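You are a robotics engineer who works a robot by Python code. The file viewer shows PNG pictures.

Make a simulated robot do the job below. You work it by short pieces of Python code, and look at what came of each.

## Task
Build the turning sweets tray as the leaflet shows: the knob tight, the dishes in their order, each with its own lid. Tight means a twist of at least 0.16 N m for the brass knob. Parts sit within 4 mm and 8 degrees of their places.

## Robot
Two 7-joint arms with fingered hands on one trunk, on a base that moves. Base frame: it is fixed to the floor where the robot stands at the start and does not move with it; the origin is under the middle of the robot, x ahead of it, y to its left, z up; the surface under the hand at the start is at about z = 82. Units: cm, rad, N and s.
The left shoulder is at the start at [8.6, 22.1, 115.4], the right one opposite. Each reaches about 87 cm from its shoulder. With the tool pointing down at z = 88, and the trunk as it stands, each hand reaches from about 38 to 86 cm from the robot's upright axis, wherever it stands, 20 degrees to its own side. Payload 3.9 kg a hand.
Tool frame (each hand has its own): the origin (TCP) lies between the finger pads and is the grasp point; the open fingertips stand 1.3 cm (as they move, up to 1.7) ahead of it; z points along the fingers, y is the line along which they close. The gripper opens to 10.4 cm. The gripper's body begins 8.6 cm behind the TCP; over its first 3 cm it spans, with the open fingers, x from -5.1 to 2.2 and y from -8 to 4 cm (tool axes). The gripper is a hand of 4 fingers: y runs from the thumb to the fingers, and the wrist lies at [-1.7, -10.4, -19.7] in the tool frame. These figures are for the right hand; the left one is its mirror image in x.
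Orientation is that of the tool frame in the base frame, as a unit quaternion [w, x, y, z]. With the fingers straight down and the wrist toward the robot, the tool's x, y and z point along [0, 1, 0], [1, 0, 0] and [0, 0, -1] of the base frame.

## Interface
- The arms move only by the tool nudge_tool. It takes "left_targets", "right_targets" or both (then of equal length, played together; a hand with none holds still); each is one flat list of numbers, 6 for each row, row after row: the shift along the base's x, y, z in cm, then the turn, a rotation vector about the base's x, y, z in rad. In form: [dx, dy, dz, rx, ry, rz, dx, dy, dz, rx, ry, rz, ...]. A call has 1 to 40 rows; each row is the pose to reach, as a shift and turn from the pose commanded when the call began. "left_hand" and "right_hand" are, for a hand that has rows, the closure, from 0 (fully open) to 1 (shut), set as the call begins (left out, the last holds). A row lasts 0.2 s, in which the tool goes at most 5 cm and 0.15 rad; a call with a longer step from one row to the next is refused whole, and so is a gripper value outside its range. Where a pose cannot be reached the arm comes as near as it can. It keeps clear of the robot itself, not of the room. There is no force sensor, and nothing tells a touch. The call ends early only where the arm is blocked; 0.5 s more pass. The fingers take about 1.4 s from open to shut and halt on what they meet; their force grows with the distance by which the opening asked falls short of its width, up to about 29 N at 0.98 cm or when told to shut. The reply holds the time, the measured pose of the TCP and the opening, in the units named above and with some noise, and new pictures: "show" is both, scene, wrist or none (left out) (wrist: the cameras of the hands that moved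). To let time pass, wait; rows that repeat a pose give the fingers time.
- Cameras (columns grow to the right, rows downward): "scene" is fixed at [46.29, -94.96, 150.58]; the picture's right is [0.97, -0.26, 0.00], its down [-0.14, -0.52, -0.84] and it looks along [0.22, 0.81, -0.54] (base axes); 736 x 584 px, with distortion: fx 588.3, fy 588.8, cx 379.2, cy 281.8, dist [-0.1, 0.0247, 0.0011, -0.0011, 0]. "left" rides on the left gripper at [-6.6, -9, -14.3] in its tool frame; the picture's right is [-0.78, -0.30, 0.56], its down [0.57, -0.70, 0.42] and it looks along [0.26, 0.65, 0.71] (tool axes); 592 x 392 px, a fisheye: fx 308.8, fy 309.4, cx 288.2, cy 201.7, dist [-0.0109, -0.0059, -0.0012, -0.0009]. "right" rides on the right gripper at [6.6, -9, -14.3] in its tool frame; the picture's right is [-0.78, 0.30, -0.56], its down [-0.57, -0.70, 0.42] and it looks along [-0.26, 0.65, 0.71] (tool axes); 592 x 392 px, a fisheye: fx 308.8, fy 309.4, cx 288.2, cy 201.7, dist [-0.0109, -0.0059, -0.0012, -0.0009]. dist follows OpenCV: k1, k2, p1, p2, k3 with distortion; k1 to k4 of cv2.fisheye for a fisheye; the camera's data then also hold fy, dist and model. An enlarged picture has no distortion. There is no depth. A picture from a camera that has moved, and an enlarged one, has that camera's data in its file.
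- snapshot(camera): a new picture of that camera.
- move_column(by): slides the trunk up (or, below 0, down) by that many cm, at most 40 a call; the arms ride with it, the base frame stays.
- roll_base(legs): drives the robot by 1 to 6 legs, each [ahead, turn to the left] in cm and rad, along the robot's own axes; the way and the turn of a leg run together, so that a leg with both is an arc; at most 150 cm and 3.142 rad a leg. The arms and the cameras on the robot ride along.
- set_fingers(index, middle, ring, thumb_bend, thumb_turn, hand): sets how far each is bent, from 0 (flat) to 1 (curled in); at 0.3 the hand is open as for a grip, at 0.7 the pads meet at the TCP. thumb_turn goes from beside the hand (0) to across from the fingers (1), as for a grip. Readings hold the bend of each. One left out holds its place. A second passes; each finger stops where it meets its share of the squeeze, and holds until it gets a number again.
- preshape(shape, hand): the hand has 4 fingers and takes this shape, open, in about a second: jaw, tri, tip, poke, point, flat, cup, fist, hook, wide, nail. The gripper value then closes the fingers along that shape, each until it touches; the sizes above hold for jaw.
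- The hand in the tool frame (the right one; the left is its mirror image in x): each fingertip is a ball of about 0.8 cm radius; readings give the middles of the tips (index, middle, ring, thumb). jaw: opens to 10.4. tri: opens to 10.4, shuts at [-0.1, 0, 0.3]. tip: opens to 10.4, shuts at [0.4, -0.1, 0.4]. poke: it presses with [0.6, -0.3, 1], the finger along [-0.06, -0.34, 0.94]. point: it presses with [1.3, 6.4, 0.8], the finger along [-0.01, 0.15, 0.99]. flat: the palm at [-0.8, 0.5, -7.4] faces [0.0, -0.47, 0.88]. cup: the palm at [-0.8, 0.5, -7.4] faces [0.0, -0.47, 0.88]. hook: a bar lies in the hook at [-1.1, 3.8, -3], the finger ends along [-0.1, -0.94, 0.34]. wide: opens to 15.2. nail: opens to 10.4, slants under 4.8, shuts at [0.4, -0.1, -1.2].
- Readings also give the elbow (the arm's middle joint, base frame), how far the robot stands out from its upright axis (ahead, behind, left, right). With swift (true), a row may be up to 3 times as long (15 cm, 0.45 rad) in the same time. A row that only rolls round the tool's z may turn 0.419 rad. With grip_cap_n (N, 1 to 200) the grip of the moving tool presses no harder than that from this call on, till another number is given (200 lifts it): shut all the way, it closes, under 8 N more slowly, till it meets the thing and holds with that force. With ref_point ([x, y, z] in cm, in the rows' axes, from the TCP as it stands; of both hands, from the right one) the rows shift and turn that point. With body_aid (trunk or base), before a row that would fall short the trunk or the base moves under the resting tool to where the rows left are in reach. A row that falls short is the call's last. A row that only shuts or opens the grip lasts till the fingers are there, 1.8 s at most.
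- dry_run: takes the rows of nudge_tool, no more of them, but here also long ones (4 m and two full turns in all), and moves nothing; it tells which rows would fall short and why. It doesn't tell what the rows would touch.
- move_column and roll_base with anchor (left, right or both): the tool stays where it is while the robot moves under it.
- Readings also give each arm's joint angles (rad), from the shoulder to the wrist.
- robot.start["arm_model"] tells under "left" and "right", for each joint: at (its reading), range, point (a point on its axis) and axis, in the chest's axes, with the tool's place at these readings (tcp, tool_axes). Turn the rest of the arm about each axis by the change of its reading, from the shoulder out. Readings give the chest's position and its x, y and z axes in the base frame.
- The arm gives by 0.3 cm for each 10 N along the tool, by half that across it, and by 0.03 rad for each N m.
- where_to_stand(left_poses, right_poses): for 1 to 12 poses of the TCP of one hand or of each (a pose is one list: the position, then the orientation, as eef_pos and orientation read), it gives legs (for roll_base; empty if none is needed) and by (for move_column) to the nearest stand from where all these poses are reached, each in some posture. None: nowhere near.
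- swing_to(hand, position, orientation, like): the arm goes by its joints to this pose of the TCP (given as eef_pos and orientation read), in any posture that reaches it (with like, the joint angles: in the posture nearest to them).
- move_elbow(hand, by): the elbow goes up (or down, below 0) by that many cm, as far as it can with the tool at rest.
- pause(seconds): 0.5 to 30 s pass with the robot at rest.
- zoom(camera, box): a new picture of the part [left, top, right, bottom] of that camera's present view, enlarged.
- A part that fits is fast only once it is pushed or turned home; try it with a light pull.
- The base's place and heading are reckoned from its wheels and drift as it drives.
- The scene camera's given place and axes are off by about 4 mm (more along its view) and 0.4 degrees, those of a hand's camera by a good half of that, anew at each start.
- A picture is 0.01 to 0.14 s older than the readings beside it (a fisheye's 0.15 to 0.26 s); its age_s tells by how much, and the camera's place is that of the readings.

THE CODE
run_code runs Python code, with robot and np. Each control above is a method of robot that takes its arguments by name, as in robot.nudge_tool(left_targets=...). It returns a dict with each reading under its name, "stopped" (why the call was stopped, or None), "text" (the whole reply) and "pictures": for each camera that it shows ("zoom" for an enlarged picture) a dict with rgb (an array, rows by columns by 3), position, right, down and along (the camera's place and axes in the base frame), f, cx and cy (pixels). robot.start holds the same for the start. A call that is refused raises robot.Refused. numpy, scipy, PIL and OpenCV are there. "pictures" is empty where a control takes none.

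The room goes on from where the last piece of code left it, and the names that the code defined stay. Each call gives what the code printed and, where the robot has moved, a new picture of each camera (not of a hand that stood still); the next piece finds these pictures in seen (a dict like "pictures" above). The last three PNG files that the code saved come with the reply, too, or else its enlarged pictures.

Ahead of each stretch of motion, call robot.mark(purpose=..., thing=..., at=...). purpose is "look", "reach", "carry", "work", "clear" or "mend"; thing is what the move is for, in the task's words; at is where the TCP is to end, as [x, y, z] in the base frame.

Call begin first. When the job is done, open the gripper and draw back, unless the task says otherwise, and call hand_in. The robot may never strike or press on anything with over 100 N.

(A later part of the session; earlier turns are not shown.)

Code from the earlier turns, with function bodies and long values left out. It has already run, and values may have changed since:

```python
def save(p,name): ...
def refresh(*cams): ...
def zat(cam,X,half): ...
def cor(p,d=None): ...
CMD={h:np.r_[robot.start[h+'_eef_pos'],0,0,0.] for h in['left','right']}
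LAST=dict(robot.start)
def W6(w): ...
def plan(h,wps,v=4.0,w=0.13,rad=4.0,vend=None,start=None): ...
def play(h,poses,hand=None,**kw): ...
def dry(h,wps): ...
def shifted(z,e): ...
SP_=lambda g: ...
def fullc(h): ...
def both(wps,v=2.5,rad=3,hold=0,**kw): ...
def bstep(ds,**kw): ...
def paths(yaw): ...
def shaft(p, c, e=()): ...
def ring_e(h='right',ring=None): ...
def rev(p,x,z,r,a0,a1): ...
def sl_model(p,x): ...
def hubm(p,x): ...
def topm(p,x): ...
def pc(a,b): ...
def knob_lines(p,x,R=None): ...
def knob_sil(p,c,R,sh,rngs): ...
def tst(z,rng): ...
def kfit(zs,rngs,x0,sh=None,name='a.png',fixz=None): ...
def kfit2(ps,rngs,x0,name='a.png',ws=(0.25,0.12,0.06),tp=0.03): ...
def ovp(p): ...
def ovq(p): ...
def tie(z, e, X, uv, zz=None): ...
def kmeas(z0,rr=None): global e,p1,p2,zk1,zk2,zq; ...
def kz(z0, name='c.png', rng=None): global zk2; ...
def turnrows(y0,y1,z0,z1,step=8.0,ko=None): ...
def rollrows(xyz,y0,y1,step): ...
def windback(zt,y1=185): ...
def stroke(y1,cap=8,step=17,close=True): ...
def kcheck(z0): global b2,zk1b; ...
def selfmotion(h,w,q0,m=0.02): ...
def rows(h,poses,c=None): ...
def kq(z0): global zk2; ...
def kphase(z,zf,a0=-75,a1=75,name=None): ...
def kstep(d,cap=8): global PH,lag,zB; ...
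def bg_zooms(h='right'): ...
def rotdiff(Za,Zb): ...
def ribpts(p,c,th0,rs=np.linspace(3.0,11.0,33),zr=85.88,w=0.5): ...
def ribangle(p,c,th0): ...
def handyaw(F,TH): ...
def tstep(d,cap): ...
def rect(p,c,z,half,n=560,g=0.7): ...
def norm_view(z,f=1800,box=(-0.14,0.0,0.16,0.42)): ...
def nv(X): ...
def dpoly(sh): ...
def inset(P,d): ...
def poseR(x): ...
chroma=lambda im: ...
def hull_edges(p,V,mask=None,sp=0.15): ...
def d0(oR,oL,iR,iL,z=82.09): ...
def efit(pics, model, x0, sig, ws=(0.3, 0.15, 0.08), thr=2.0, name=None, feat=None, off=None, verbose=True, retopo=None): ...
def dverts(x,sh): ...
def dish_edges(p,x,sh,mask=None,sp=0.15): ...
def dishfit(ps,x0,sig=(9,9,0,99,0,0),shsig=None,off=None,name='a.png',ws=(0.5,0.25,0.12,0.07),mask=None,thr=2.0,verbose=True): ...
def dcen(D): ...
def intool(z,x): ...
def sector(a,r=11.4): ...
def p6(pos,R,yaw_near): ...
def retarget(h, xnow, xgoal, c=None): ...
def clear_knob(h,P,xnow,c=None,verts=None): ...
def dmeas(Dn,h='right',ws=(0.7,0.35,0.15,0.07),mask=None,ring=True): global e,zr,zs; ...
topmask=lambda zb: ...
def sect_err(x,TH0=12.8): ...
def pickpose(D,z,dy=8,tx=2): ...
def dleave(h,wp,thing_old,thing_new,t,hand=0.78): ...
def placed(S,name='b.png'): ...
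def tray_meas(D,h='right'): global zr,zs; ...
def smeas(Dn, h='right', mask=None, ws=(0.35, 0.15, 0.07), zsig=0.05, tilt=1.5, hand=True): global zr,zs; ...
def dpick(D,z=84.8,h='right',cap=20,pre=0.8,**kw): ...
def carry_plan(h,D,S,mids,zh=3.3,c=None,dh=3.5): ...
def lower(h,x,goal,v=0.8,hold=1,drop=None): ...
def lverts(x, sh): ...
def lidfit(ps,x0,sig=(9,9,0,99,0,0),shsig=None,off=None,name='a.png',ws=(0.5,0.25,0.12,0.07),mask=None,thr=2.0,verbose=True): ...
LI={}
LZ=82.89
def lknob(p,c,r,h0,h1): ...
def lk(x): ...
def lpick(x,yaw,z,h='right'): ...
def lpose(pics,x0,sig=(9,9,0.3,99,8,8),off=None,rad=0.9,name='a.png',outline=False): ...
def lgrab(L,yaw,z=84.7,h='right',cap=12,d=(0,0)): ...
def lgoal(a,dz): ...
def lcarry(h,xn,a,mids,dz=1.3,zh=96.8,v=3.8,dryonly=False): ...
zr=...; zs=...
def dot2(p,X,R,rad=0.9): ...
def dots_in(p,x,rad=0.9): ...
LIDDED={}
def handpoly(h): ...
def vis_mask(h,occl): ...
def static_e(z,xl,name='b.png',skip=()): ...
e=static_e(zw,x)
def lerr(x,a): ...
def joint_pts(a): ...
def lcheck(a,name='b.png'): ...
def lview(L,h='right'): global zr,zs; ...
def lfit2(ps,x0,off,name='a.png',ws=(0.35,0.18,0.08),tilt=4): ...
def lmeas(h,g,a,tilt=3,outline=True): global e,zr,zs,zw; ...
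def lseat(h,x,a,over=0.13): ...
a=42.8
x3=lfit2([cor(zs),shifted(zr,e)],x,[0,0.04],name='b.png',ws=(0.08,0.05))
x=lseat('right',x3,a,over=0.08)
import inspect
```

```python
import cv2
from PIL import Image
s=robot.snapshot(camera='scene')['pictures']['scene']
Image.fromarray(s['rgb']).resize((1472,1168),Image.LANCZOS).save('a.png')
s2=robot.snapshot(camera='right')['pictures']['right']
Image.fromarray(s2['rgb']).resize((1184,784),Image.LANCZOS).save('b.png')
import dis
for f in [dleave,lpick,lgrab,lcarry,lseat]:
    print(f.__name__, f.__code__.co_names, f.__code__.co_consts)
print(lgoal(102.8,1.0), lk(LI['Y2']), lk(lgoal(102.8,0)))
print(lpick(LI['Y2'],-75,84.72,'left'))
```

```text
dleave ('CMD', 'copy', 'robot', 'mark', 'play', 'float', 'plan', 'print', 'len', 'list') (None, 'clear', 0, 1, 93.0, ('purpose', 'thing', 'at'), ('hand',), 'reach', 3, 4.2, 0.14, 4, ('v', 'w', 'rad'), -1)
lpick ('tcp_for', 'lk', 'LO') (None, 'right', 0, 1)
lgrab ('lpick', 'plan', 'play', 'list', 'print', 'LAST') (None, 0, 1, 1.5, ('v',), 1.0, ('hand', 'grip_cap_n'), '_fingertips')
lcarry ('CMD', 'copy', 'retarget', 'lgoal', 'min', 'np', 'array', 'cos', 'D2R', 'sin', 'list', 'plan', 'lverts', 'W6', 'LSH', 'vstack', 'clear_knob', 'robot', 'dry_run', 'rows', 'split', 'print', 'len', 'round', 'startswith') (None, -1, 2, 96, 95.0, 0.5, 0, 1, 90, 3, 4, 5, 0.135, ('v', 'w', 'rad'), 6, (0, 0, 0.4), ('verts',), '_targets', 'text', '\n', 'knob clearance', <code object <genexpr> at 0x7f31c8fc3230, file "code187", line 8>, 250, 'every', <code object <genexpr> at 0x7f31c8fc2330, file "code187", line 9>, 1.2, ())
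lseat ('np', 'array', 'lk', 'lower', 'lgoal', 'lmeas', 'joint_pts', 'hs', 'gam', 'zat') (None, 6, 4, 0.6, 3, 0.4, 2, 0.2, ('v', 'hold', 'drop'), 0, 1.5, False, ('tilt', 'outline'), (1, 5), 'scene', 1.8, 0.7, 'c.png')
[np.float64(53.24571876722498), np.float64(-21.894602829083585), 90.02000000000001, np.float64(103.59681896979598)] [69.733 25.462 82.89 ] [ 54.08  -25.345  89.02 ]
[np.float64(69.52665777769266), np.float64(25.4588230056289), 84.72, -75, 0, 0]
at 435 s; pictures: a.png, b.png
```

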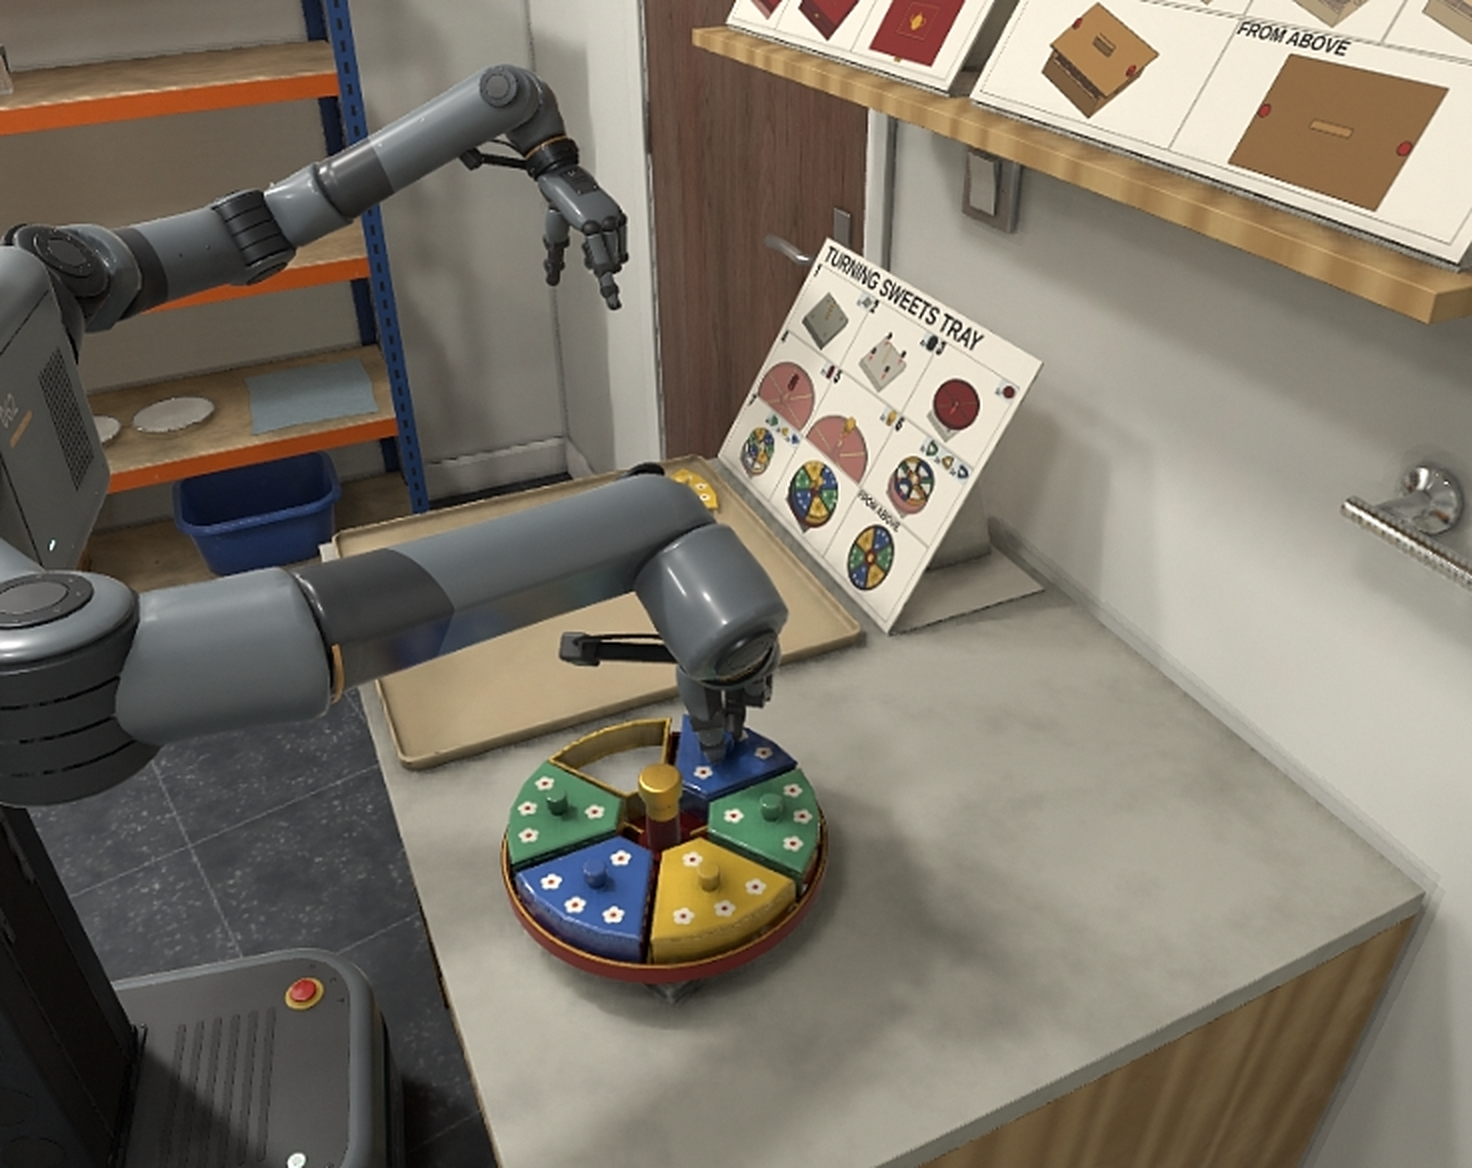

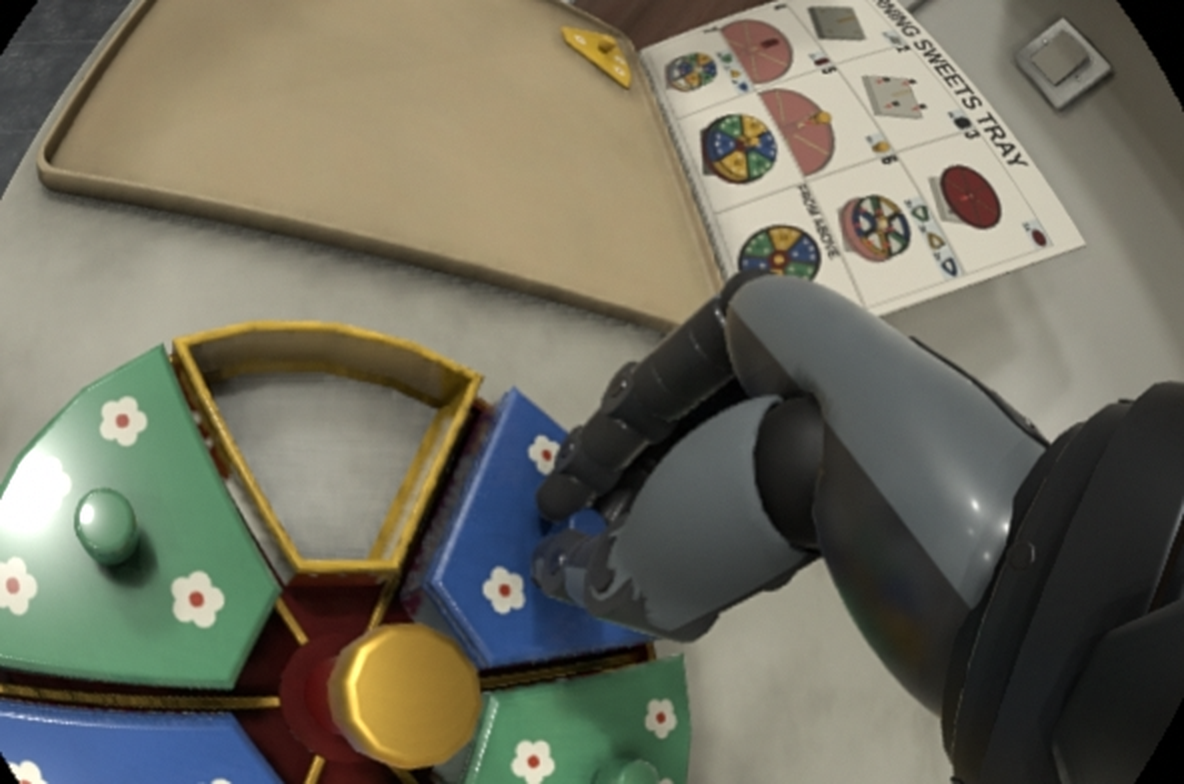

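```python
L=LI['Y2']
for yaw in (-85,-80,-75,-70):
    p=lpick(L,yaw,84.72,'left')
    a=list(p); a[2]=89
    up=list(p); up[2]=88
    wps=[[64,33,98,(yaw-55)/2,0,0],a,p,up,[65,10,94,yaw+35,0,0],[56,-18,95,yaw+88,0,0],[54.1,-25.4,94,yaw+95,0,0],[54.1,-25.4,90.8,yaw+95,0,0]]
    print(yaw); 
    P=plan('left',wps,v=12,w=0.3)
    R=rows('left',P) if False else None
    try:
        print(dry('left',wps))
    except Exception as ex: print(ex)
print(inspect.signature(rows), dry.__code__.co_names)
```

```text
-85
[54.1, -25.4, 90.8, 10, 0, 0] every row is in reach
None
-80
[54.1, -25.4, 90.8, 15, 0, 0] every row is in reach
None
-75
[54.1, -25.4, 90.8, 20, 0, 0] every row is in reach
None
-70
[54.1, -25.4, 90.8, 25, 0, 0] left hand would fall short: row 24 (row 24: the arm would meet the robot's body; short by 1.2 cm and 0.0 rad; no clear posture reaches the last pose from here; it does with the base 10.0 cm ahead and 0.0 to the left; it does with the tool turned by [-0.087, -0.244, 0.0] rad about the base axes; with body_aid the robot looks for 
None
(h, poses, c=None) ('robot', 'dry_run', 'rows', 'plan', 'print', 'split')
at 435 s; pictures: scene
```

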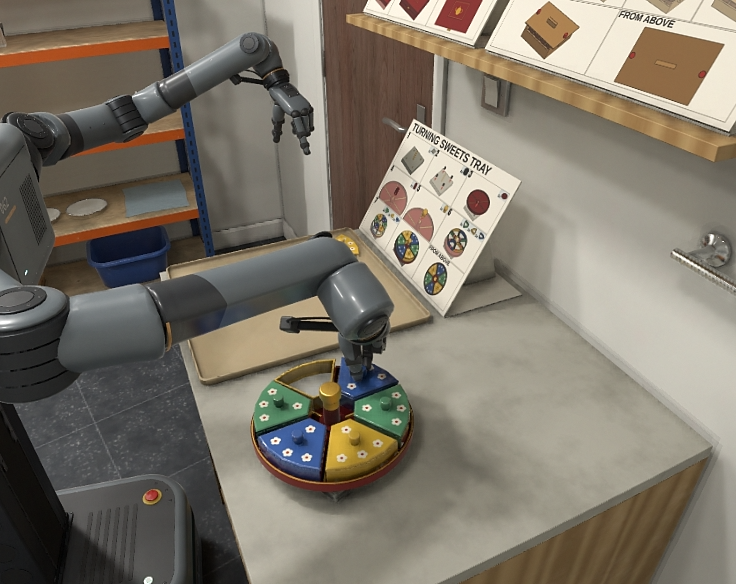

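```python
c=CMD['right'].copy()
c1=c.copy(); c1[0]-=0.09; c1[1]-=0.08; c1[2]-=0.05
up=c1.copy(); up[2]=98
park=[39,-47,103,25,0,0]
dry('right',[c1,up,[55,-33,102,58,0,0],park])
robot.mark(purpose='carry',thing='blue lid',at=[float(v) for v in c1[:3]])
play('right',[c1,c1])
robot.mark(purpose='clear',thing='blue lid',at=park[:3])
play('right',[c1]*3,hand=0.7)
P=plan('right',[up,[55,-33,102,58,0,0],park],v=4.2,w=0.14,rad=4)
print(np.round(P[:6],2))
r=play('right',list(P))
print(LAST['text'][:600])
```

```text
[39, -47, 103, 25, 0, 0] every row is in reach
right t 435.8 cmd [ 61.2  -27.51  90.72  69.15  -0.78   0.  ] err [-0.03 -0.02  0.21  0.23  0.07 -0.1 ] w 0.6 stop None
   ["right joints allow a turn about the tool's z of: [3.491, -2.269]"]
right t 437.9 cmd [ 61.2  -27.51  90.72  69.15  -0.78   0.  ] err [ 0.08 -0.   -0.08  0.23  0.09  0.01] w 3.25 stop None
   ["right joints allow a turn about the tool's z of: [3.491, -2.269]"]
[[ 61.2  -27.51  92.36  69.15  -0.78   0.  ]
 [ 60.97 -27.71  96.3   68.75  -0.76   0.  ]
 [ 59.11 -29.36  99.29  65.4   -0.52   0.  ]
 [ 56.42 -31.74 100.99  60.52  -0.2    0.  ]
 [ 53.54 -34.28 101.98  54.94  -0.02   0.  ]
 [ 50.56 -36.88 102.28  48.84   0.     0.  ]]
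right t 440.6 cmd [ 39. -47. 103.  25.   0.   0.] err [ 0.1  -0.2  -0.14  0.   -0.07  0.32] w 3.19 stop None
   ["right joints allow a turn about the tool's z of: [0.698, -2.094]"]
time: 440.6
left_eef_pos: [61.85, 40.28, 103.76]
left_orientation: [0.0, 0.953, 0.302, 0.001]
left_width: 10.34
left_shape: tip
left_bend: [0.31, 0.93, 0.95, 0.3, 0.97]
left_fingertips: [[-1.15, 5.75, 0.29], [1.06, -0.49, -4.66], [2.94, -0.72, -5.38], [-0.05, -5.97, 0.07]]
left_joint angles: [0.822, 1.196, -0.274, 1.36, 1.71, -1.545, -0.705]
left_elbow: [24.34, 46.13, 111.74]
right_eef_pos: [39.1, -47.2, 102.86]
right_orientation: [-0.002, 0.537, 0.843, 0.002]
right_width: 3.19
right_shape: tri
right_bend: [0.58, 0.58, 0.95, 0.58, 1.0]
right_fingertips: [[0.85, 2.39, 0.39], [-1.13, 2.42, 0.38]
at 441 s; pictures: scene, right
```

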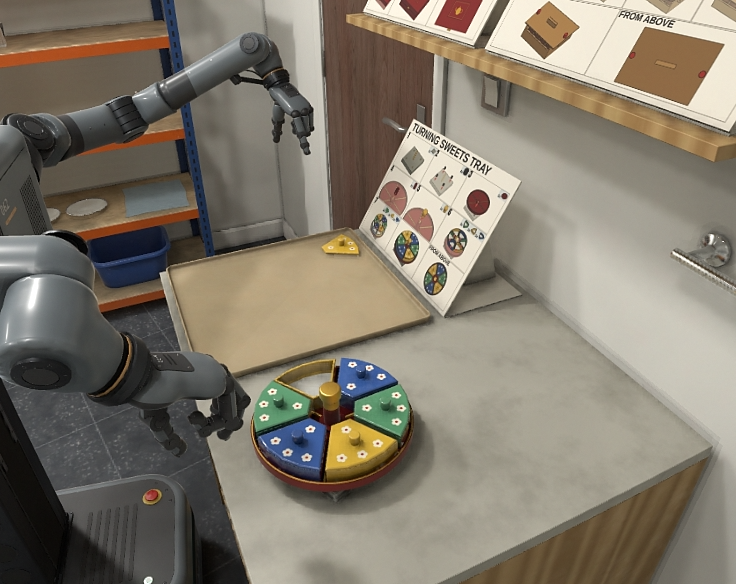

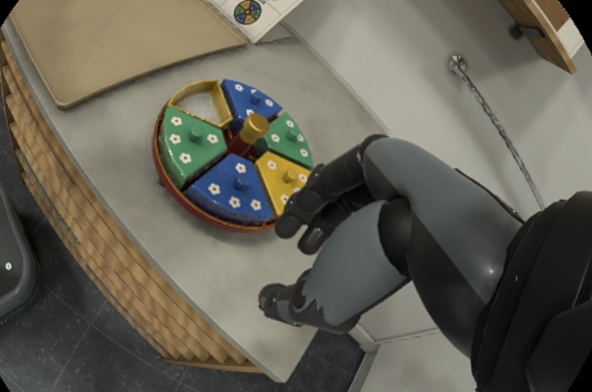

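```python
refresh('scene','right')
print(lcheck(42.8))
print(LIDDED)
z=zat('scene',[55.9,-33.1,88],14)
save(z['rgb'] if isinstance(z,dict) else z,'a.png') if False else Image.fromarray(z['rgb']).save('a.png')
```

```text
lid [ 64.33 -25.28  89.02  42.64   0.     0.  ] dots [[0, 1, 2, 3]] rms 0.002 off []
lid vs dish: radial 0.09 side 0.00 dz 0.00 turn 0.1 tilt 0.0 0.0
[ 64.33  -25.281  89.02   42.643   0.      0.   ]
{-77.2: array([ 58.426, -44.141,  89.02 , -77.104,   0.   ,   0.   ]), -137.2: array([  47.581,  -40.879,   89.02 , -137.352,    0.   ,    0.   ]), 162.8: array([ 45.196, -29.499,  89.02 , 160.93 ,   0.   ,   0.   ]), -17.2: array([ 66.894, -36.366,  89.02 , -16.263,   0.   ,   0.   ]), 42.8: array([ 64.33 , -25.281,  89.02 ,  42.643,   0.   ,   0.   ])}
at 441 s; pictures: b.png, a.png
```

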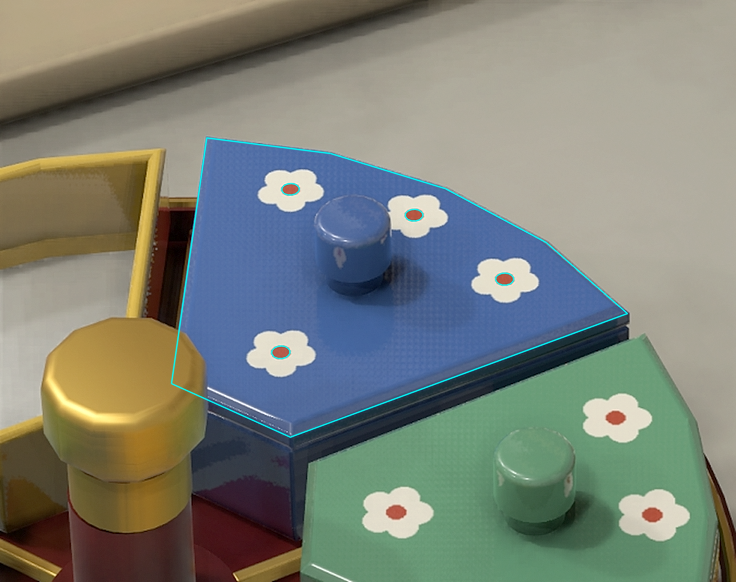

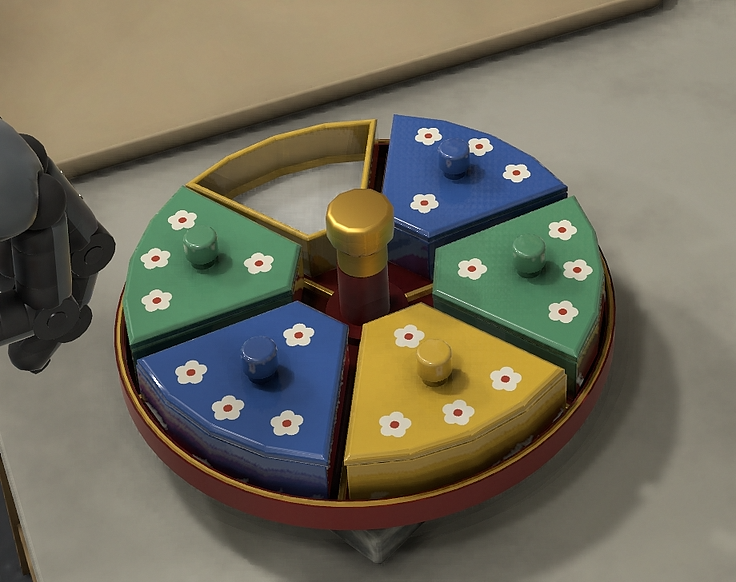

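```python
L=LI['Y2']
p=lpick(L,-84,84.72,'left')
a=list(p); a[2]=88.2
wps=[[67.5,29,95,-77,0,0],a]
dry('left',wps+[p])
robot.mark(purpose='reach',thing='yellow lid',at=[float(v) for v in p[:3]])
robot.preshape(shape='tri',hand='left')
P=plan('left',wps,v=3.8,w=0.13,rad=4)
play('left',list(P)+[P[-1]],hand=0.7)
refresh('scene','left')
print(lview(L,'left'))
print(LAST['left_fingertips'])
```

```text
[np.float64(69.52865309296857), np.float64(25.49111092544983), 84.72, -84, 0, 0] every row is in reach
left t 443.9 cmd [ 69.53  25.49  88.2  -84.     0.     0.  ] err [-0.41  0.33  0.02 -0.16 -0.12  0.11] w 3.06 stop None
   ["left joints allow a turn about the tool's z of: [0.0, -3.316]"]
lid [73.24 26.06 82.89  9.96  0.    0.  ] dots [[0, 1, 2]] rms 0.002 off []
lid [73.24 25.7  82.89  9.96  0.    0.  ] dots [[0, 1, 3]] rms 0.016 off []
knob - tcp (hand cam) [ 0.69 -0.55 -5.54] (scene/cmd) [ 0.21 -0.05 -5.31]
[73.236 26.058 82.89   9.964  0.     0.   ]
[[-0.83, 2.32, 0.42], [1.08, 2.32, 0.37], [2.94, -0.72, -5.38], [-0.01, -2.42, 0.29]]
at 444 s; pictures: scene, left, a.png
```

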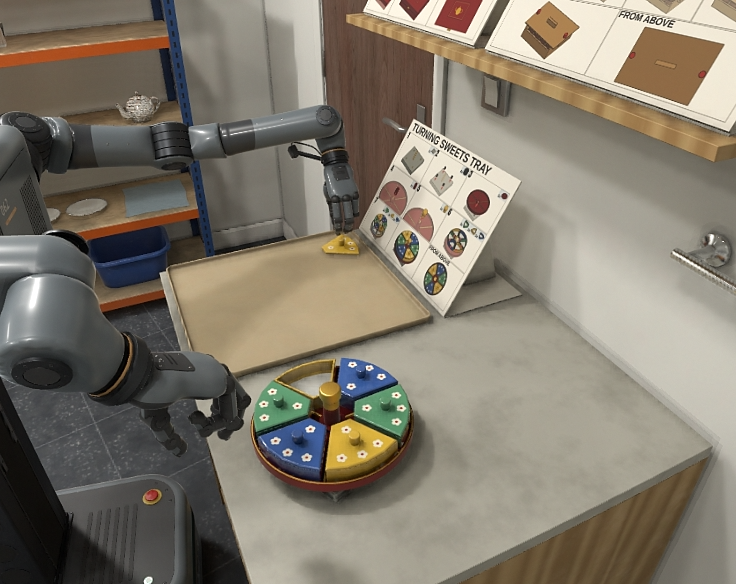

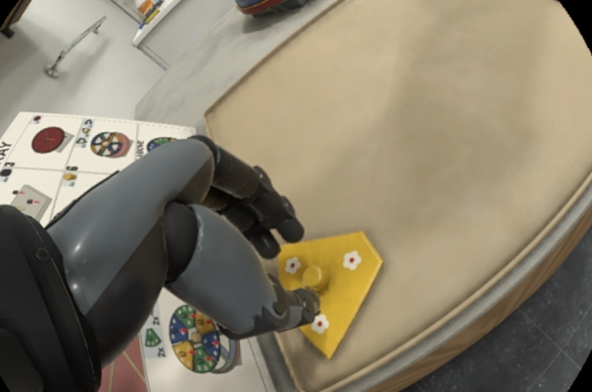

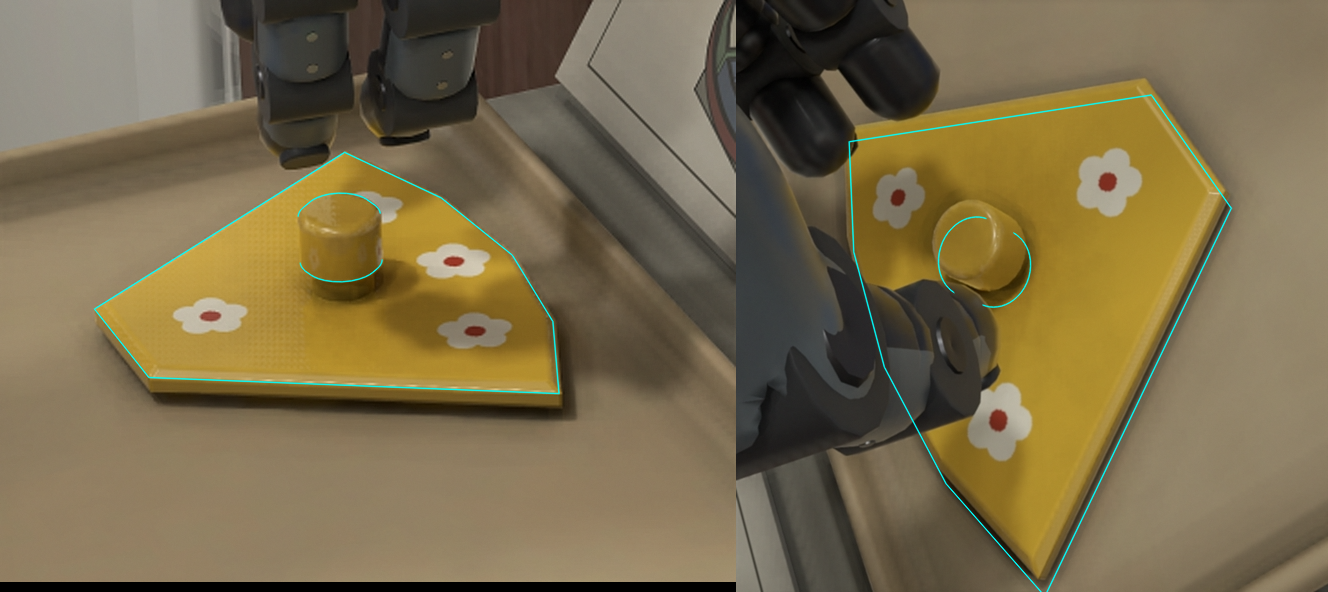

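```python
print(LAST['left_eef_pos'])
lgrab(L,-84,z=84.72,h='left',cap=12,d=(0.45,-0.42))
refresh('scene','left')
print(lview(L,'left'))
```

```text
[69.12, 25.82, 88.22]
left t 445.5 cmd [ 69.98  25.07  84.72 -84.     0.     0.  ] err [-0.05 -0.05  0.   -0.04 -0.12  0.11] w 3.06 stop None
   ["left joints allow a turn about the tool's z of: [0.0, -3.316]"]
left t 447.0 cmd [ 69.98  25.07  84.72 -84.     0.     0.  ] err [-0.05 -0.06 -0.01 -0.04 -0.12  0.11] w 0.83 stop None
   ["left joints allow a turn about the tool's z of: [0.0, -3.316]"]
[[-0.76, 1.17, 0.39], [1.1, 0.59, 0.21], [2.94, -0.72, -5.38], [0.0, -1.54, 0.31]]
lid [73.26 26.08 82.89  9.9   0.    0.  ] dots [[0, 1]] rms 0.0 off []
lid [73.26 25.59 82.89  9.97  0.    0.  ] dots [[0, 3]] rms 0.03 off []
knob - tcp (hand cam) [ 0.07 -0.05 -1.92] (scene/cmd) [-0.22  0.39 -1.83]
[73.26  26.076 82.89   9.903  0.     0.   ]
at 447 s; pictures: scene, left, a.png
```

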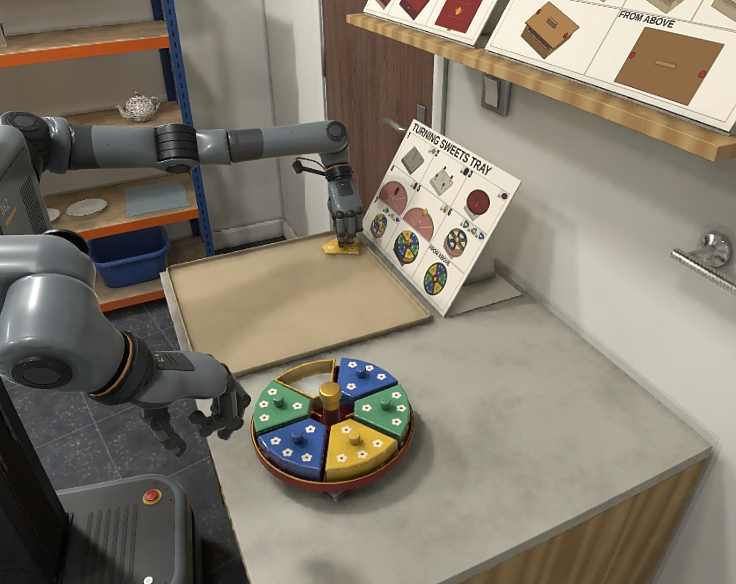

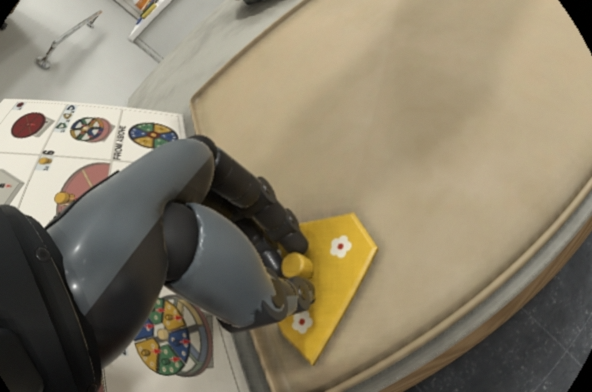

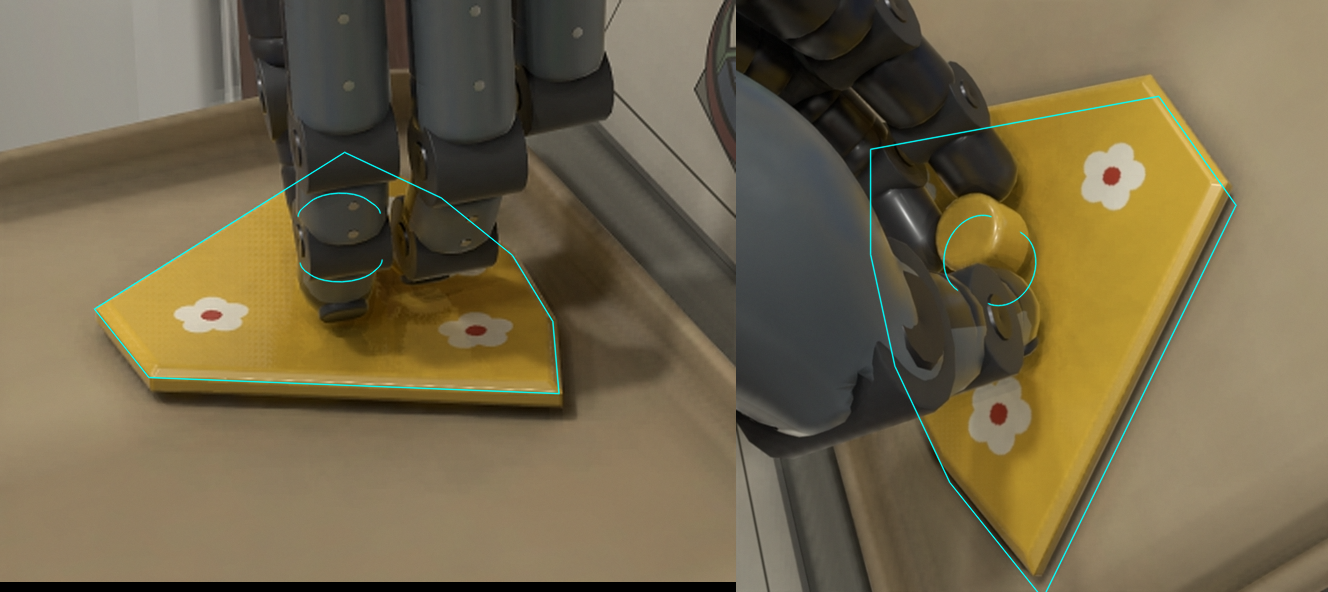

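```python
xn=[73.26,26.07,LZ+0.03,9.9,0,0]
P,ok=lcarry('left',xn,102.8,[[64,6,94,-42]],dz=1.0,zh=95)
print(ok); print(np.round(np.array(P),1))
```

```text
18 knob clearance 1.8 [ 54.5 -25.1  91.8   9.7   0.    0. ] every row is in reach
True
[[ 70.   25.1  86.2 -84.    0.    0. ]
 [ 69.7  24.1  89.6 -81.9   0.    0. ]
 [ 68.7  20.9  90.9 -74.8   0.    0. ]
 [ 67.6  17.5  91.6 -67.4   0.    0. ]
 [ 66.6  14.2  92.3 -60.    0.    0. ]
 [ 65.5  10.8  93.  -52.5   0.    0. ]
 [ 64.4   7.4  93.6 -45.2   0.    0. ]
 [ 63.3   3.9  94.  -38.6   0.    0. ]
 [ 62.2   0.4  94.2 -32.6   0.    0. ]
 [ 61.1  -3.   94.3 -26.7   0.    0. ]
 [ 60.1  -6.5  94.4 -20.9   0.    0. ]
 [ 59.  -10.   94.5 -15.    0.    0. ]
 [ 57.9 -13.5  94.6  -9.1   0.    0. ]
 [ 56.8 -17.   94.7  -3.2   0.    0. ]
 [ 55.7 -20.4  94.9   2.6   0.    0. ]
 [ 54.6 -23.9  94.5   8.3   0.    0. ]
 [ 54.4 -25.   92.7   9.7   0.    0. ]
 [ 54.5 -25.1  91.8   9.7   0.    0. ]]
at 447 s; pictures: scene
```

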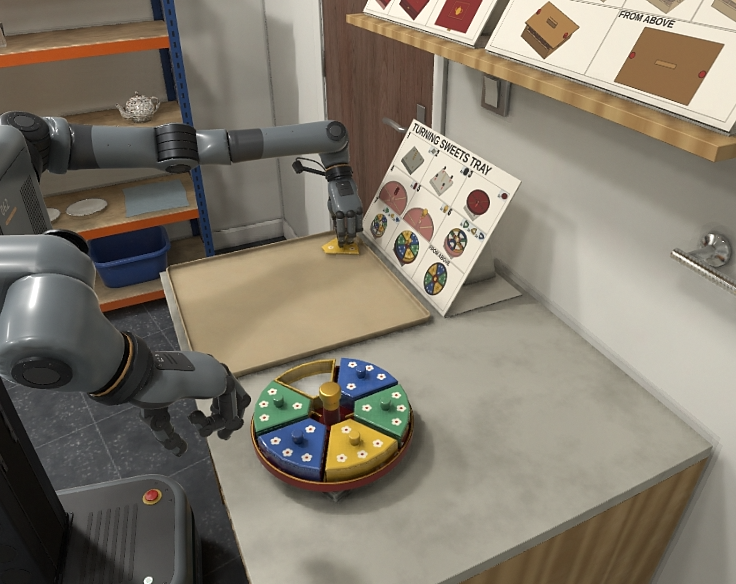

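```python
robot.mark(purpose='carry',thing='yellow lid',at=[float(P[-1][0]),float(P[-1][1]),float(P[-1][2]-1.0)])
play('left',list(P)+[P[-1]]*2)
print(LAST['left_fingertips'])
x=lmeas('left',lgoal(102.8,1.0),102.8,outline=False)
```

```text
left t 451.2 cmd [ 54.45 -25.1   91.82   9.7    0.     0.  ] err [-0.1   0.12 -0.09 -0.04  0.09 -0.07] w 0.36 stop None
   ["left joints allow a turn about the tool's z of: [2.094, -0.175]"]
[[-0.88, 1.23, 0.54], [1.07, 0.35, 0.25], [3.0, -0.39, -6.53], [0.04, -1.19, 0.17]]
fit [-0.029 -0.249 -0.279  0.118 -0.168 -0.022] n [473] med 0.024 off []
lid [ 53.9  -21.71  90.07  99.55   2.72  -3.76] dots [[0, 3], [0, 3]] rms 0.005 off [[0.0, -0.02, -0.02]]
lid vs dish: radial 0.04 side -0.42 dz 0.82 turn -4.0 tilt 2.7 -3.8
at 451 s; pictures: scene, left, a.png
```

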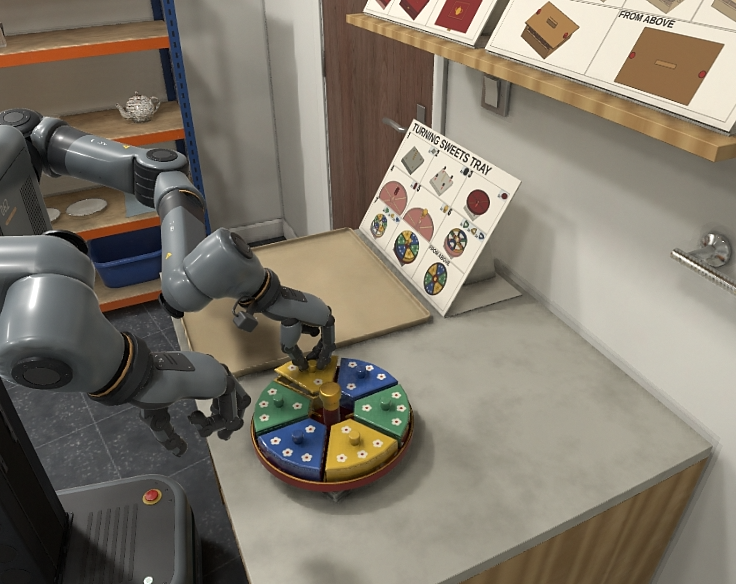

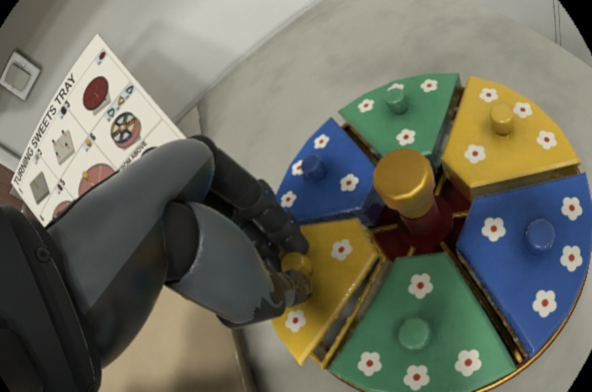

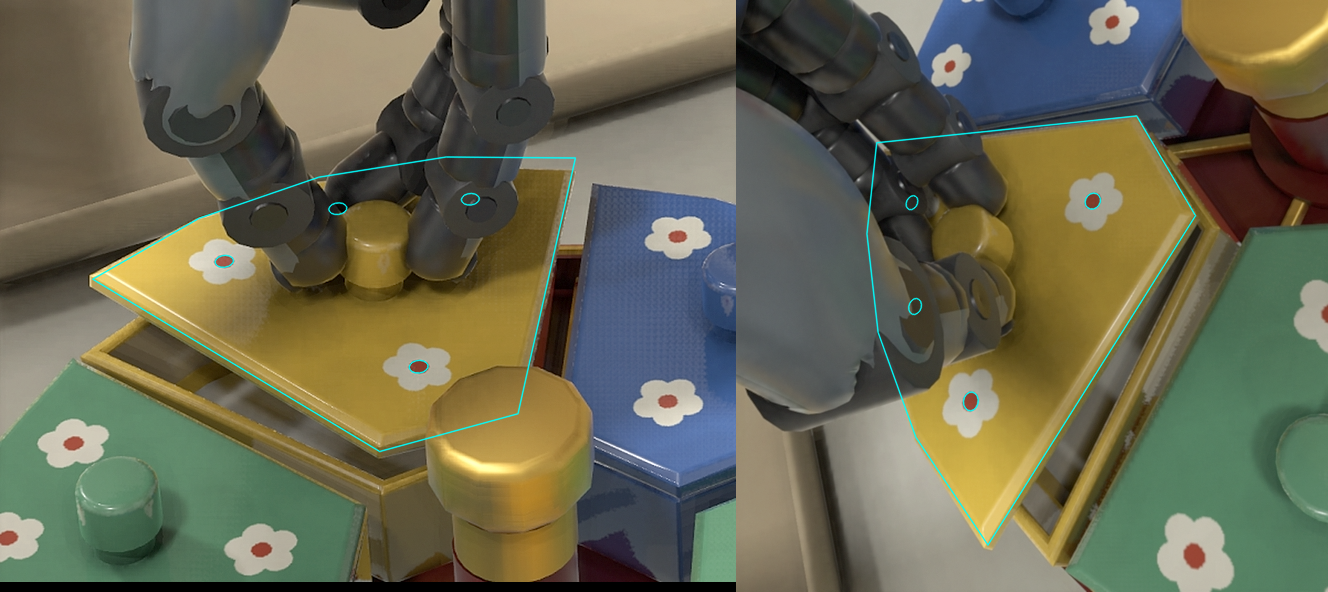

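```python
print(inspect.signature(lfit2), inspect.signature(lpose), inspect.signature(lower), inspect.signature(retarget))
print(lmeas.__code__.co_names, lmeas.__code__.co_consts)
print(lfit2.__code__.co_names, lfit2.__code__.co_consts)
x2=lmeas('left',list(x),102.8,tilt=8,outline=True)
```

```text
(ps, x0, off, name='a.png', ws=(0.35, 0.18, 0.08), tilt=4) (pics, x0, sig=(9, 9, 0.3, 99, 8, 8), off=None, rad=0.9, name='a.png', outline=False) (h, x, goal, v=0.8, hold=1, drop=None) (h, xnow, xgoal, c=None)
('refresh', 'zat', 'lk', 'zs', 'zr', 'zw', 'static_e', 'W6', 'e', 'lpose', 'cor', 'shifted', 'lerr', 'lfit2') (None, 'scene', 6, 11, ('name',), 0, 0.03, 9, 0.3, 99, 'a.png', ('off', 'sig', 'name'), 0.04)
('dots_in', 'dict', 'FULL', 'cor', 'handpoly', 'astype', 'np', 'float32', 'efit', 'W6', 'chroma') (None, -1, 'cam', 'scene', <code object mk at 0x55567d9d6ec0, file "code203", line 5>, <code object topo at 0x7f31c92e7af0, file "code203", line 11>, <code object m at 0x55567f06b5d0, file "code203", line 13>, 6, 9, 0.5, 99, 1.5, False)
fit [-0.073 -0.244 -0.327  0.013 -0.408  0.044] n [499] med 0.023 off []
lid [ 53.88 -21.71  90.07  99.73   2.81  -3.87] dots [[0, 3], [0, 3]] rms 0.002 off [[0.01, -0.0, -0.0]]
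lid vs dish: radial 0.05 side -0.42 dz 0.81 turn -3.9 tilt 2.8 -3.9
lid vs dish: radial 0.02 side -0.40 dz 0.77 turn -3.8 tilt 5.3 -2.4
at 451 s; pictures: a.png
```

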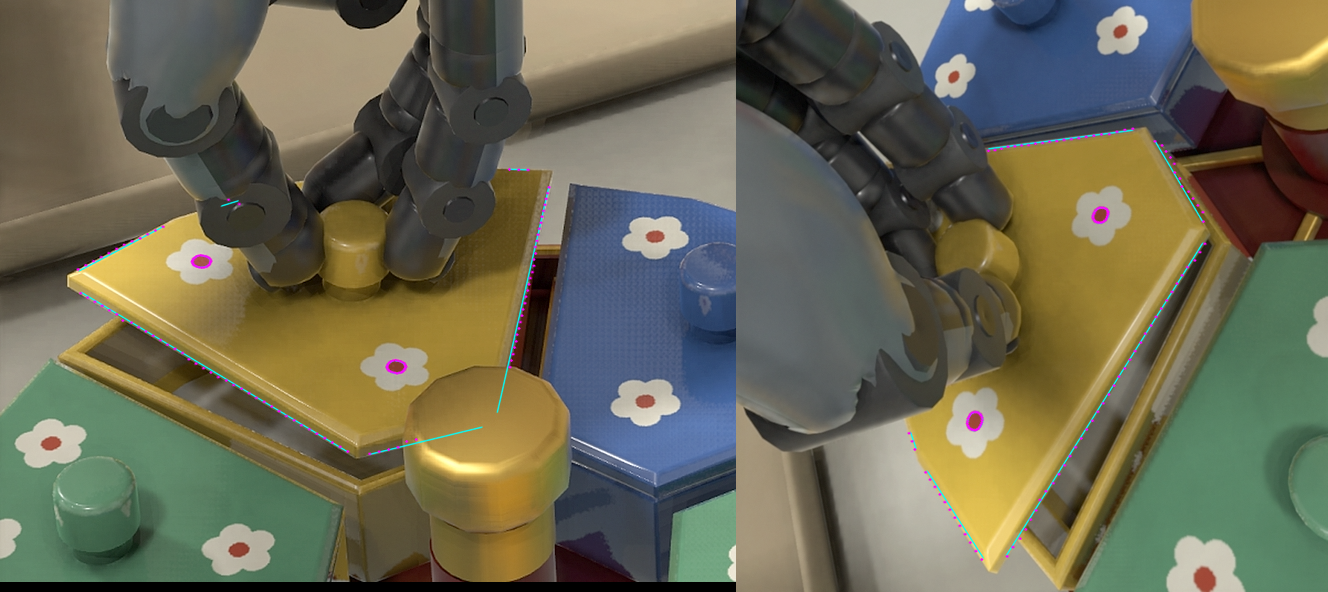

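```python
print(np.round(x2,2))
g=retarget('left',x2,lgoal(102.8,0.6)+[0,0] if len(lgoal(102.8,0.6))==4 else lgoal(102.8,0.6))
print(np.round(g,2))
g0=retarget('left',x2,lgoal(102.8,-0.1)+[0,0] if len(lgoal(102.8,0.6))==4 else lgoal(102.8,-0.1))
dry('left',[g,g0])
```

```text
[ 53.86 -21.73  89.93  99.82   5.26  -2.36]
[ 53.86 -25.19  91.64  13.47  -5.27  -2.34]
[ 53.863 -25.185  90.941  13.471  -5.265  -2.344] every row is in reach
at 451 s; pictures: scene
```

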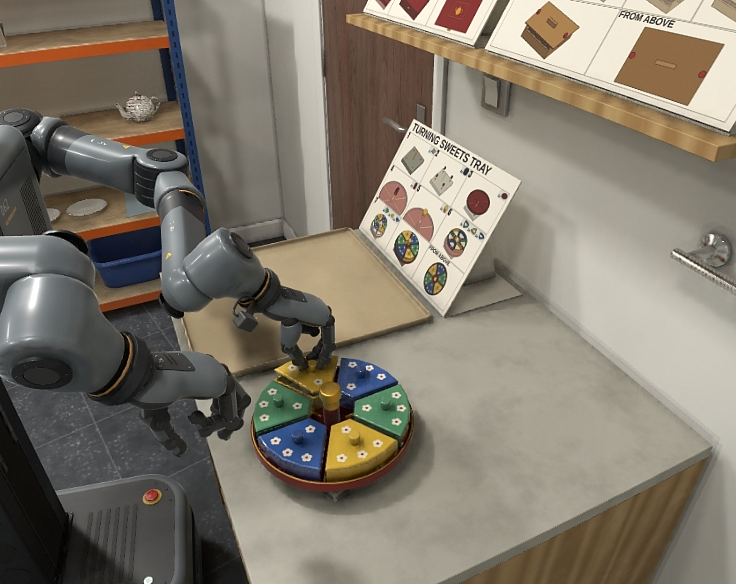

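```python
from scipy.spatial.transform import Rotation as Rot
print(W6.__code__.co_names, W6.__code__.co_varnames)
V=W6(x2,lverts()) if callable(lverts) and lverts.__code__.co_argcount==0 else None
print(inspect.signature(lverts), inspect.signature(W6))
print(np.round(V,2) if V is not None else None)
R=np.array(rows('left',[g])).reshape(-1,6)[0]; print(np.round(R,3), np.degrees(R[3:]))
if V is not None:
    c=CMD['left'][:3]
    V2=Rot.from_rotvec(R[3:]).apply(V-c)+c+R[:3]
    print(np.round(V2,2)); print(np.round(W6(lgoal(102.8,0.6)+[0,0],lverts()),2))
```

```text
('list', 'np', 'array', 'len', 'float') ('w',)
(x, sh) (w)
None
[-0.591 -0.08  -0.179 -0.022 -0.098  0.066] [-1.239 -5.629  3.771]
at 451 s; pictures: none, as the robot has not moved
```

```python
c=CMD['left'].copy()
mid=(c+np.array(g))/2; mid[2]=c[2]-0.03
play('left',[mid,g,g])
print(LAST['left_fingertips'])
x3=lmeas('left',lgoal(102.8,0.6),102.8,tilt=4,outline=True)
print(np.round(x3,2))
```

```text
left t 452.2 cmd [ 53.86 -25.19  91.64  13.47  -5.27  -2.34] err [-0.06  0.08 -0.12 -0.06  0.16 -0.05] w 0.36 stop None
   ["left joints allow a turn about the tool's z of: [2.443, -0.175]"]
[[-0.88, 1.23, 0.54], [1.15, 0.28, 0.24], [3.0, -0.39, -6.53], [-0.01, -1.23, 0.27]]
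fit [ 0.009 -0.237 -0.419 -0.068 -0.096 -0.341] n [477] med 0.021 off []
lid [ 53.18 -21.95  89.56 104.47  -1.21   0.85] dots [[0, 3], [0, 3]] rms 0.005 off [[0.0, 0.02, 0.03]]
lid vs dish: radial -0.03 side 0.02 dz 0.60 turn 0.9 tilt -1.2 0.8
lid vs dish: radial -0.08 side 0.05 dz 0.67 turn 0.8 tilt -2.7 -0.2
[ 53.17 -21.99  89.7  104.37  -2.7   -0.2 ]
at 452 s; pictures: scene, left, a.png
```

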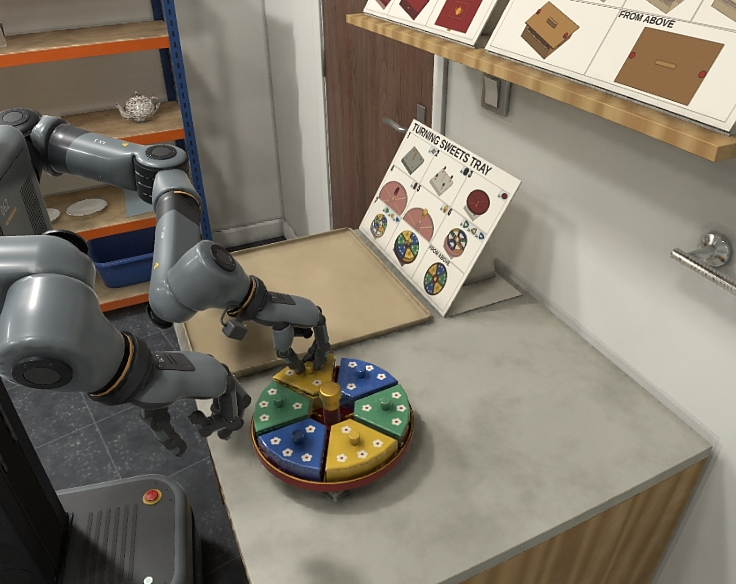

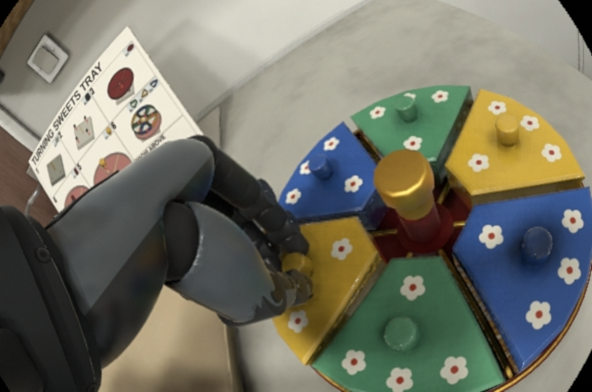

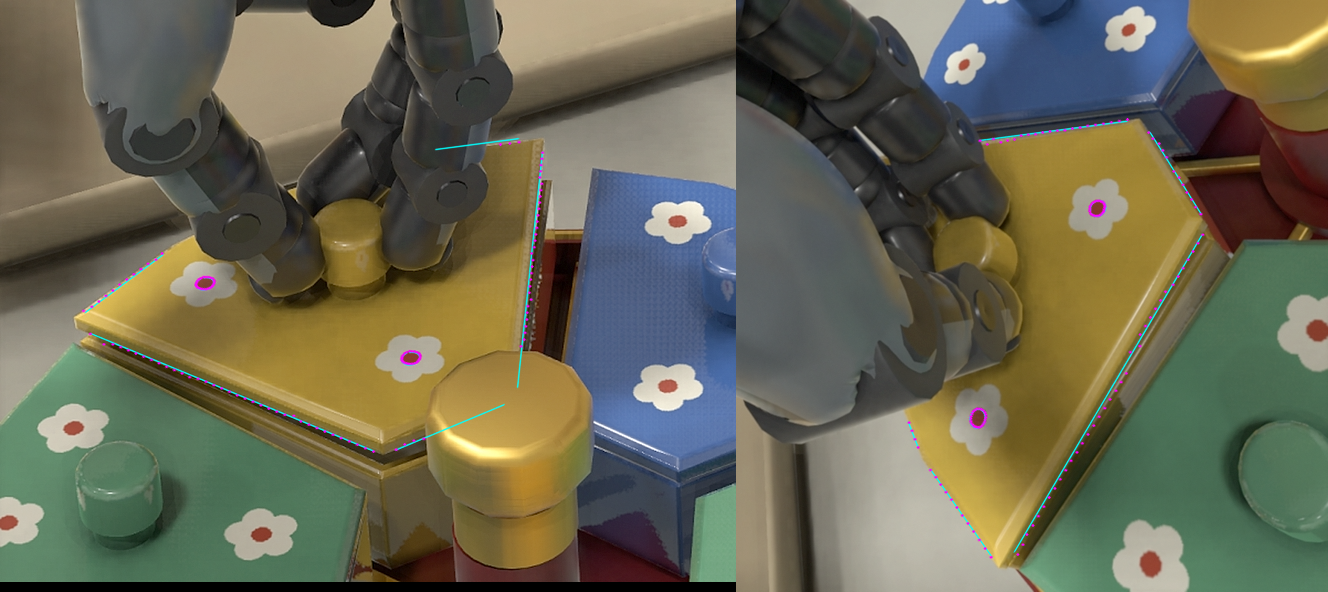

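```python
xx=np.array(x3); xx[4]=-2.2; xx[5]=0.1
print(lseat('left',xx,102.8,over=0.08))
print(LAST['left_fingertips'])
```

```text
left t 453.5 cmd [ 53.94 -25.09  90.88  12.72  -3.94  -2.31] err [-0.01  0.05  0.04 -0.04 -0.19 -0.11] w 0.36 stop None
   ["left joints allow a turn about the tool's z of: [2.269, -0.175]"]
fit [-0.037 -0.242 -0.067 -0.02   0.074 -0.037] n [452] med 0.022 off []
lid [ 53.32 -21.82  88.97 103.75  -0.04  -0.06] dots [[0, 3], [0, 3]] rms 0.011 off [[0.07, -0.03, -0.03]]
lid vs dish: radial 0.06 side -0.10 dz -0.05 turn 0.2 tilt -0.0 -0.1
[ 53.323 -21.818  88.974 103.754  -0.04   -0.062]
[[-0.88, 1.23, 0.54], [1.15, 0.28, 0.24], [3.0, -0.39, -6.53], [0.0, -1.24, 0.32]]
at 454 s; pictures: scene, left, a.png, c.png
```

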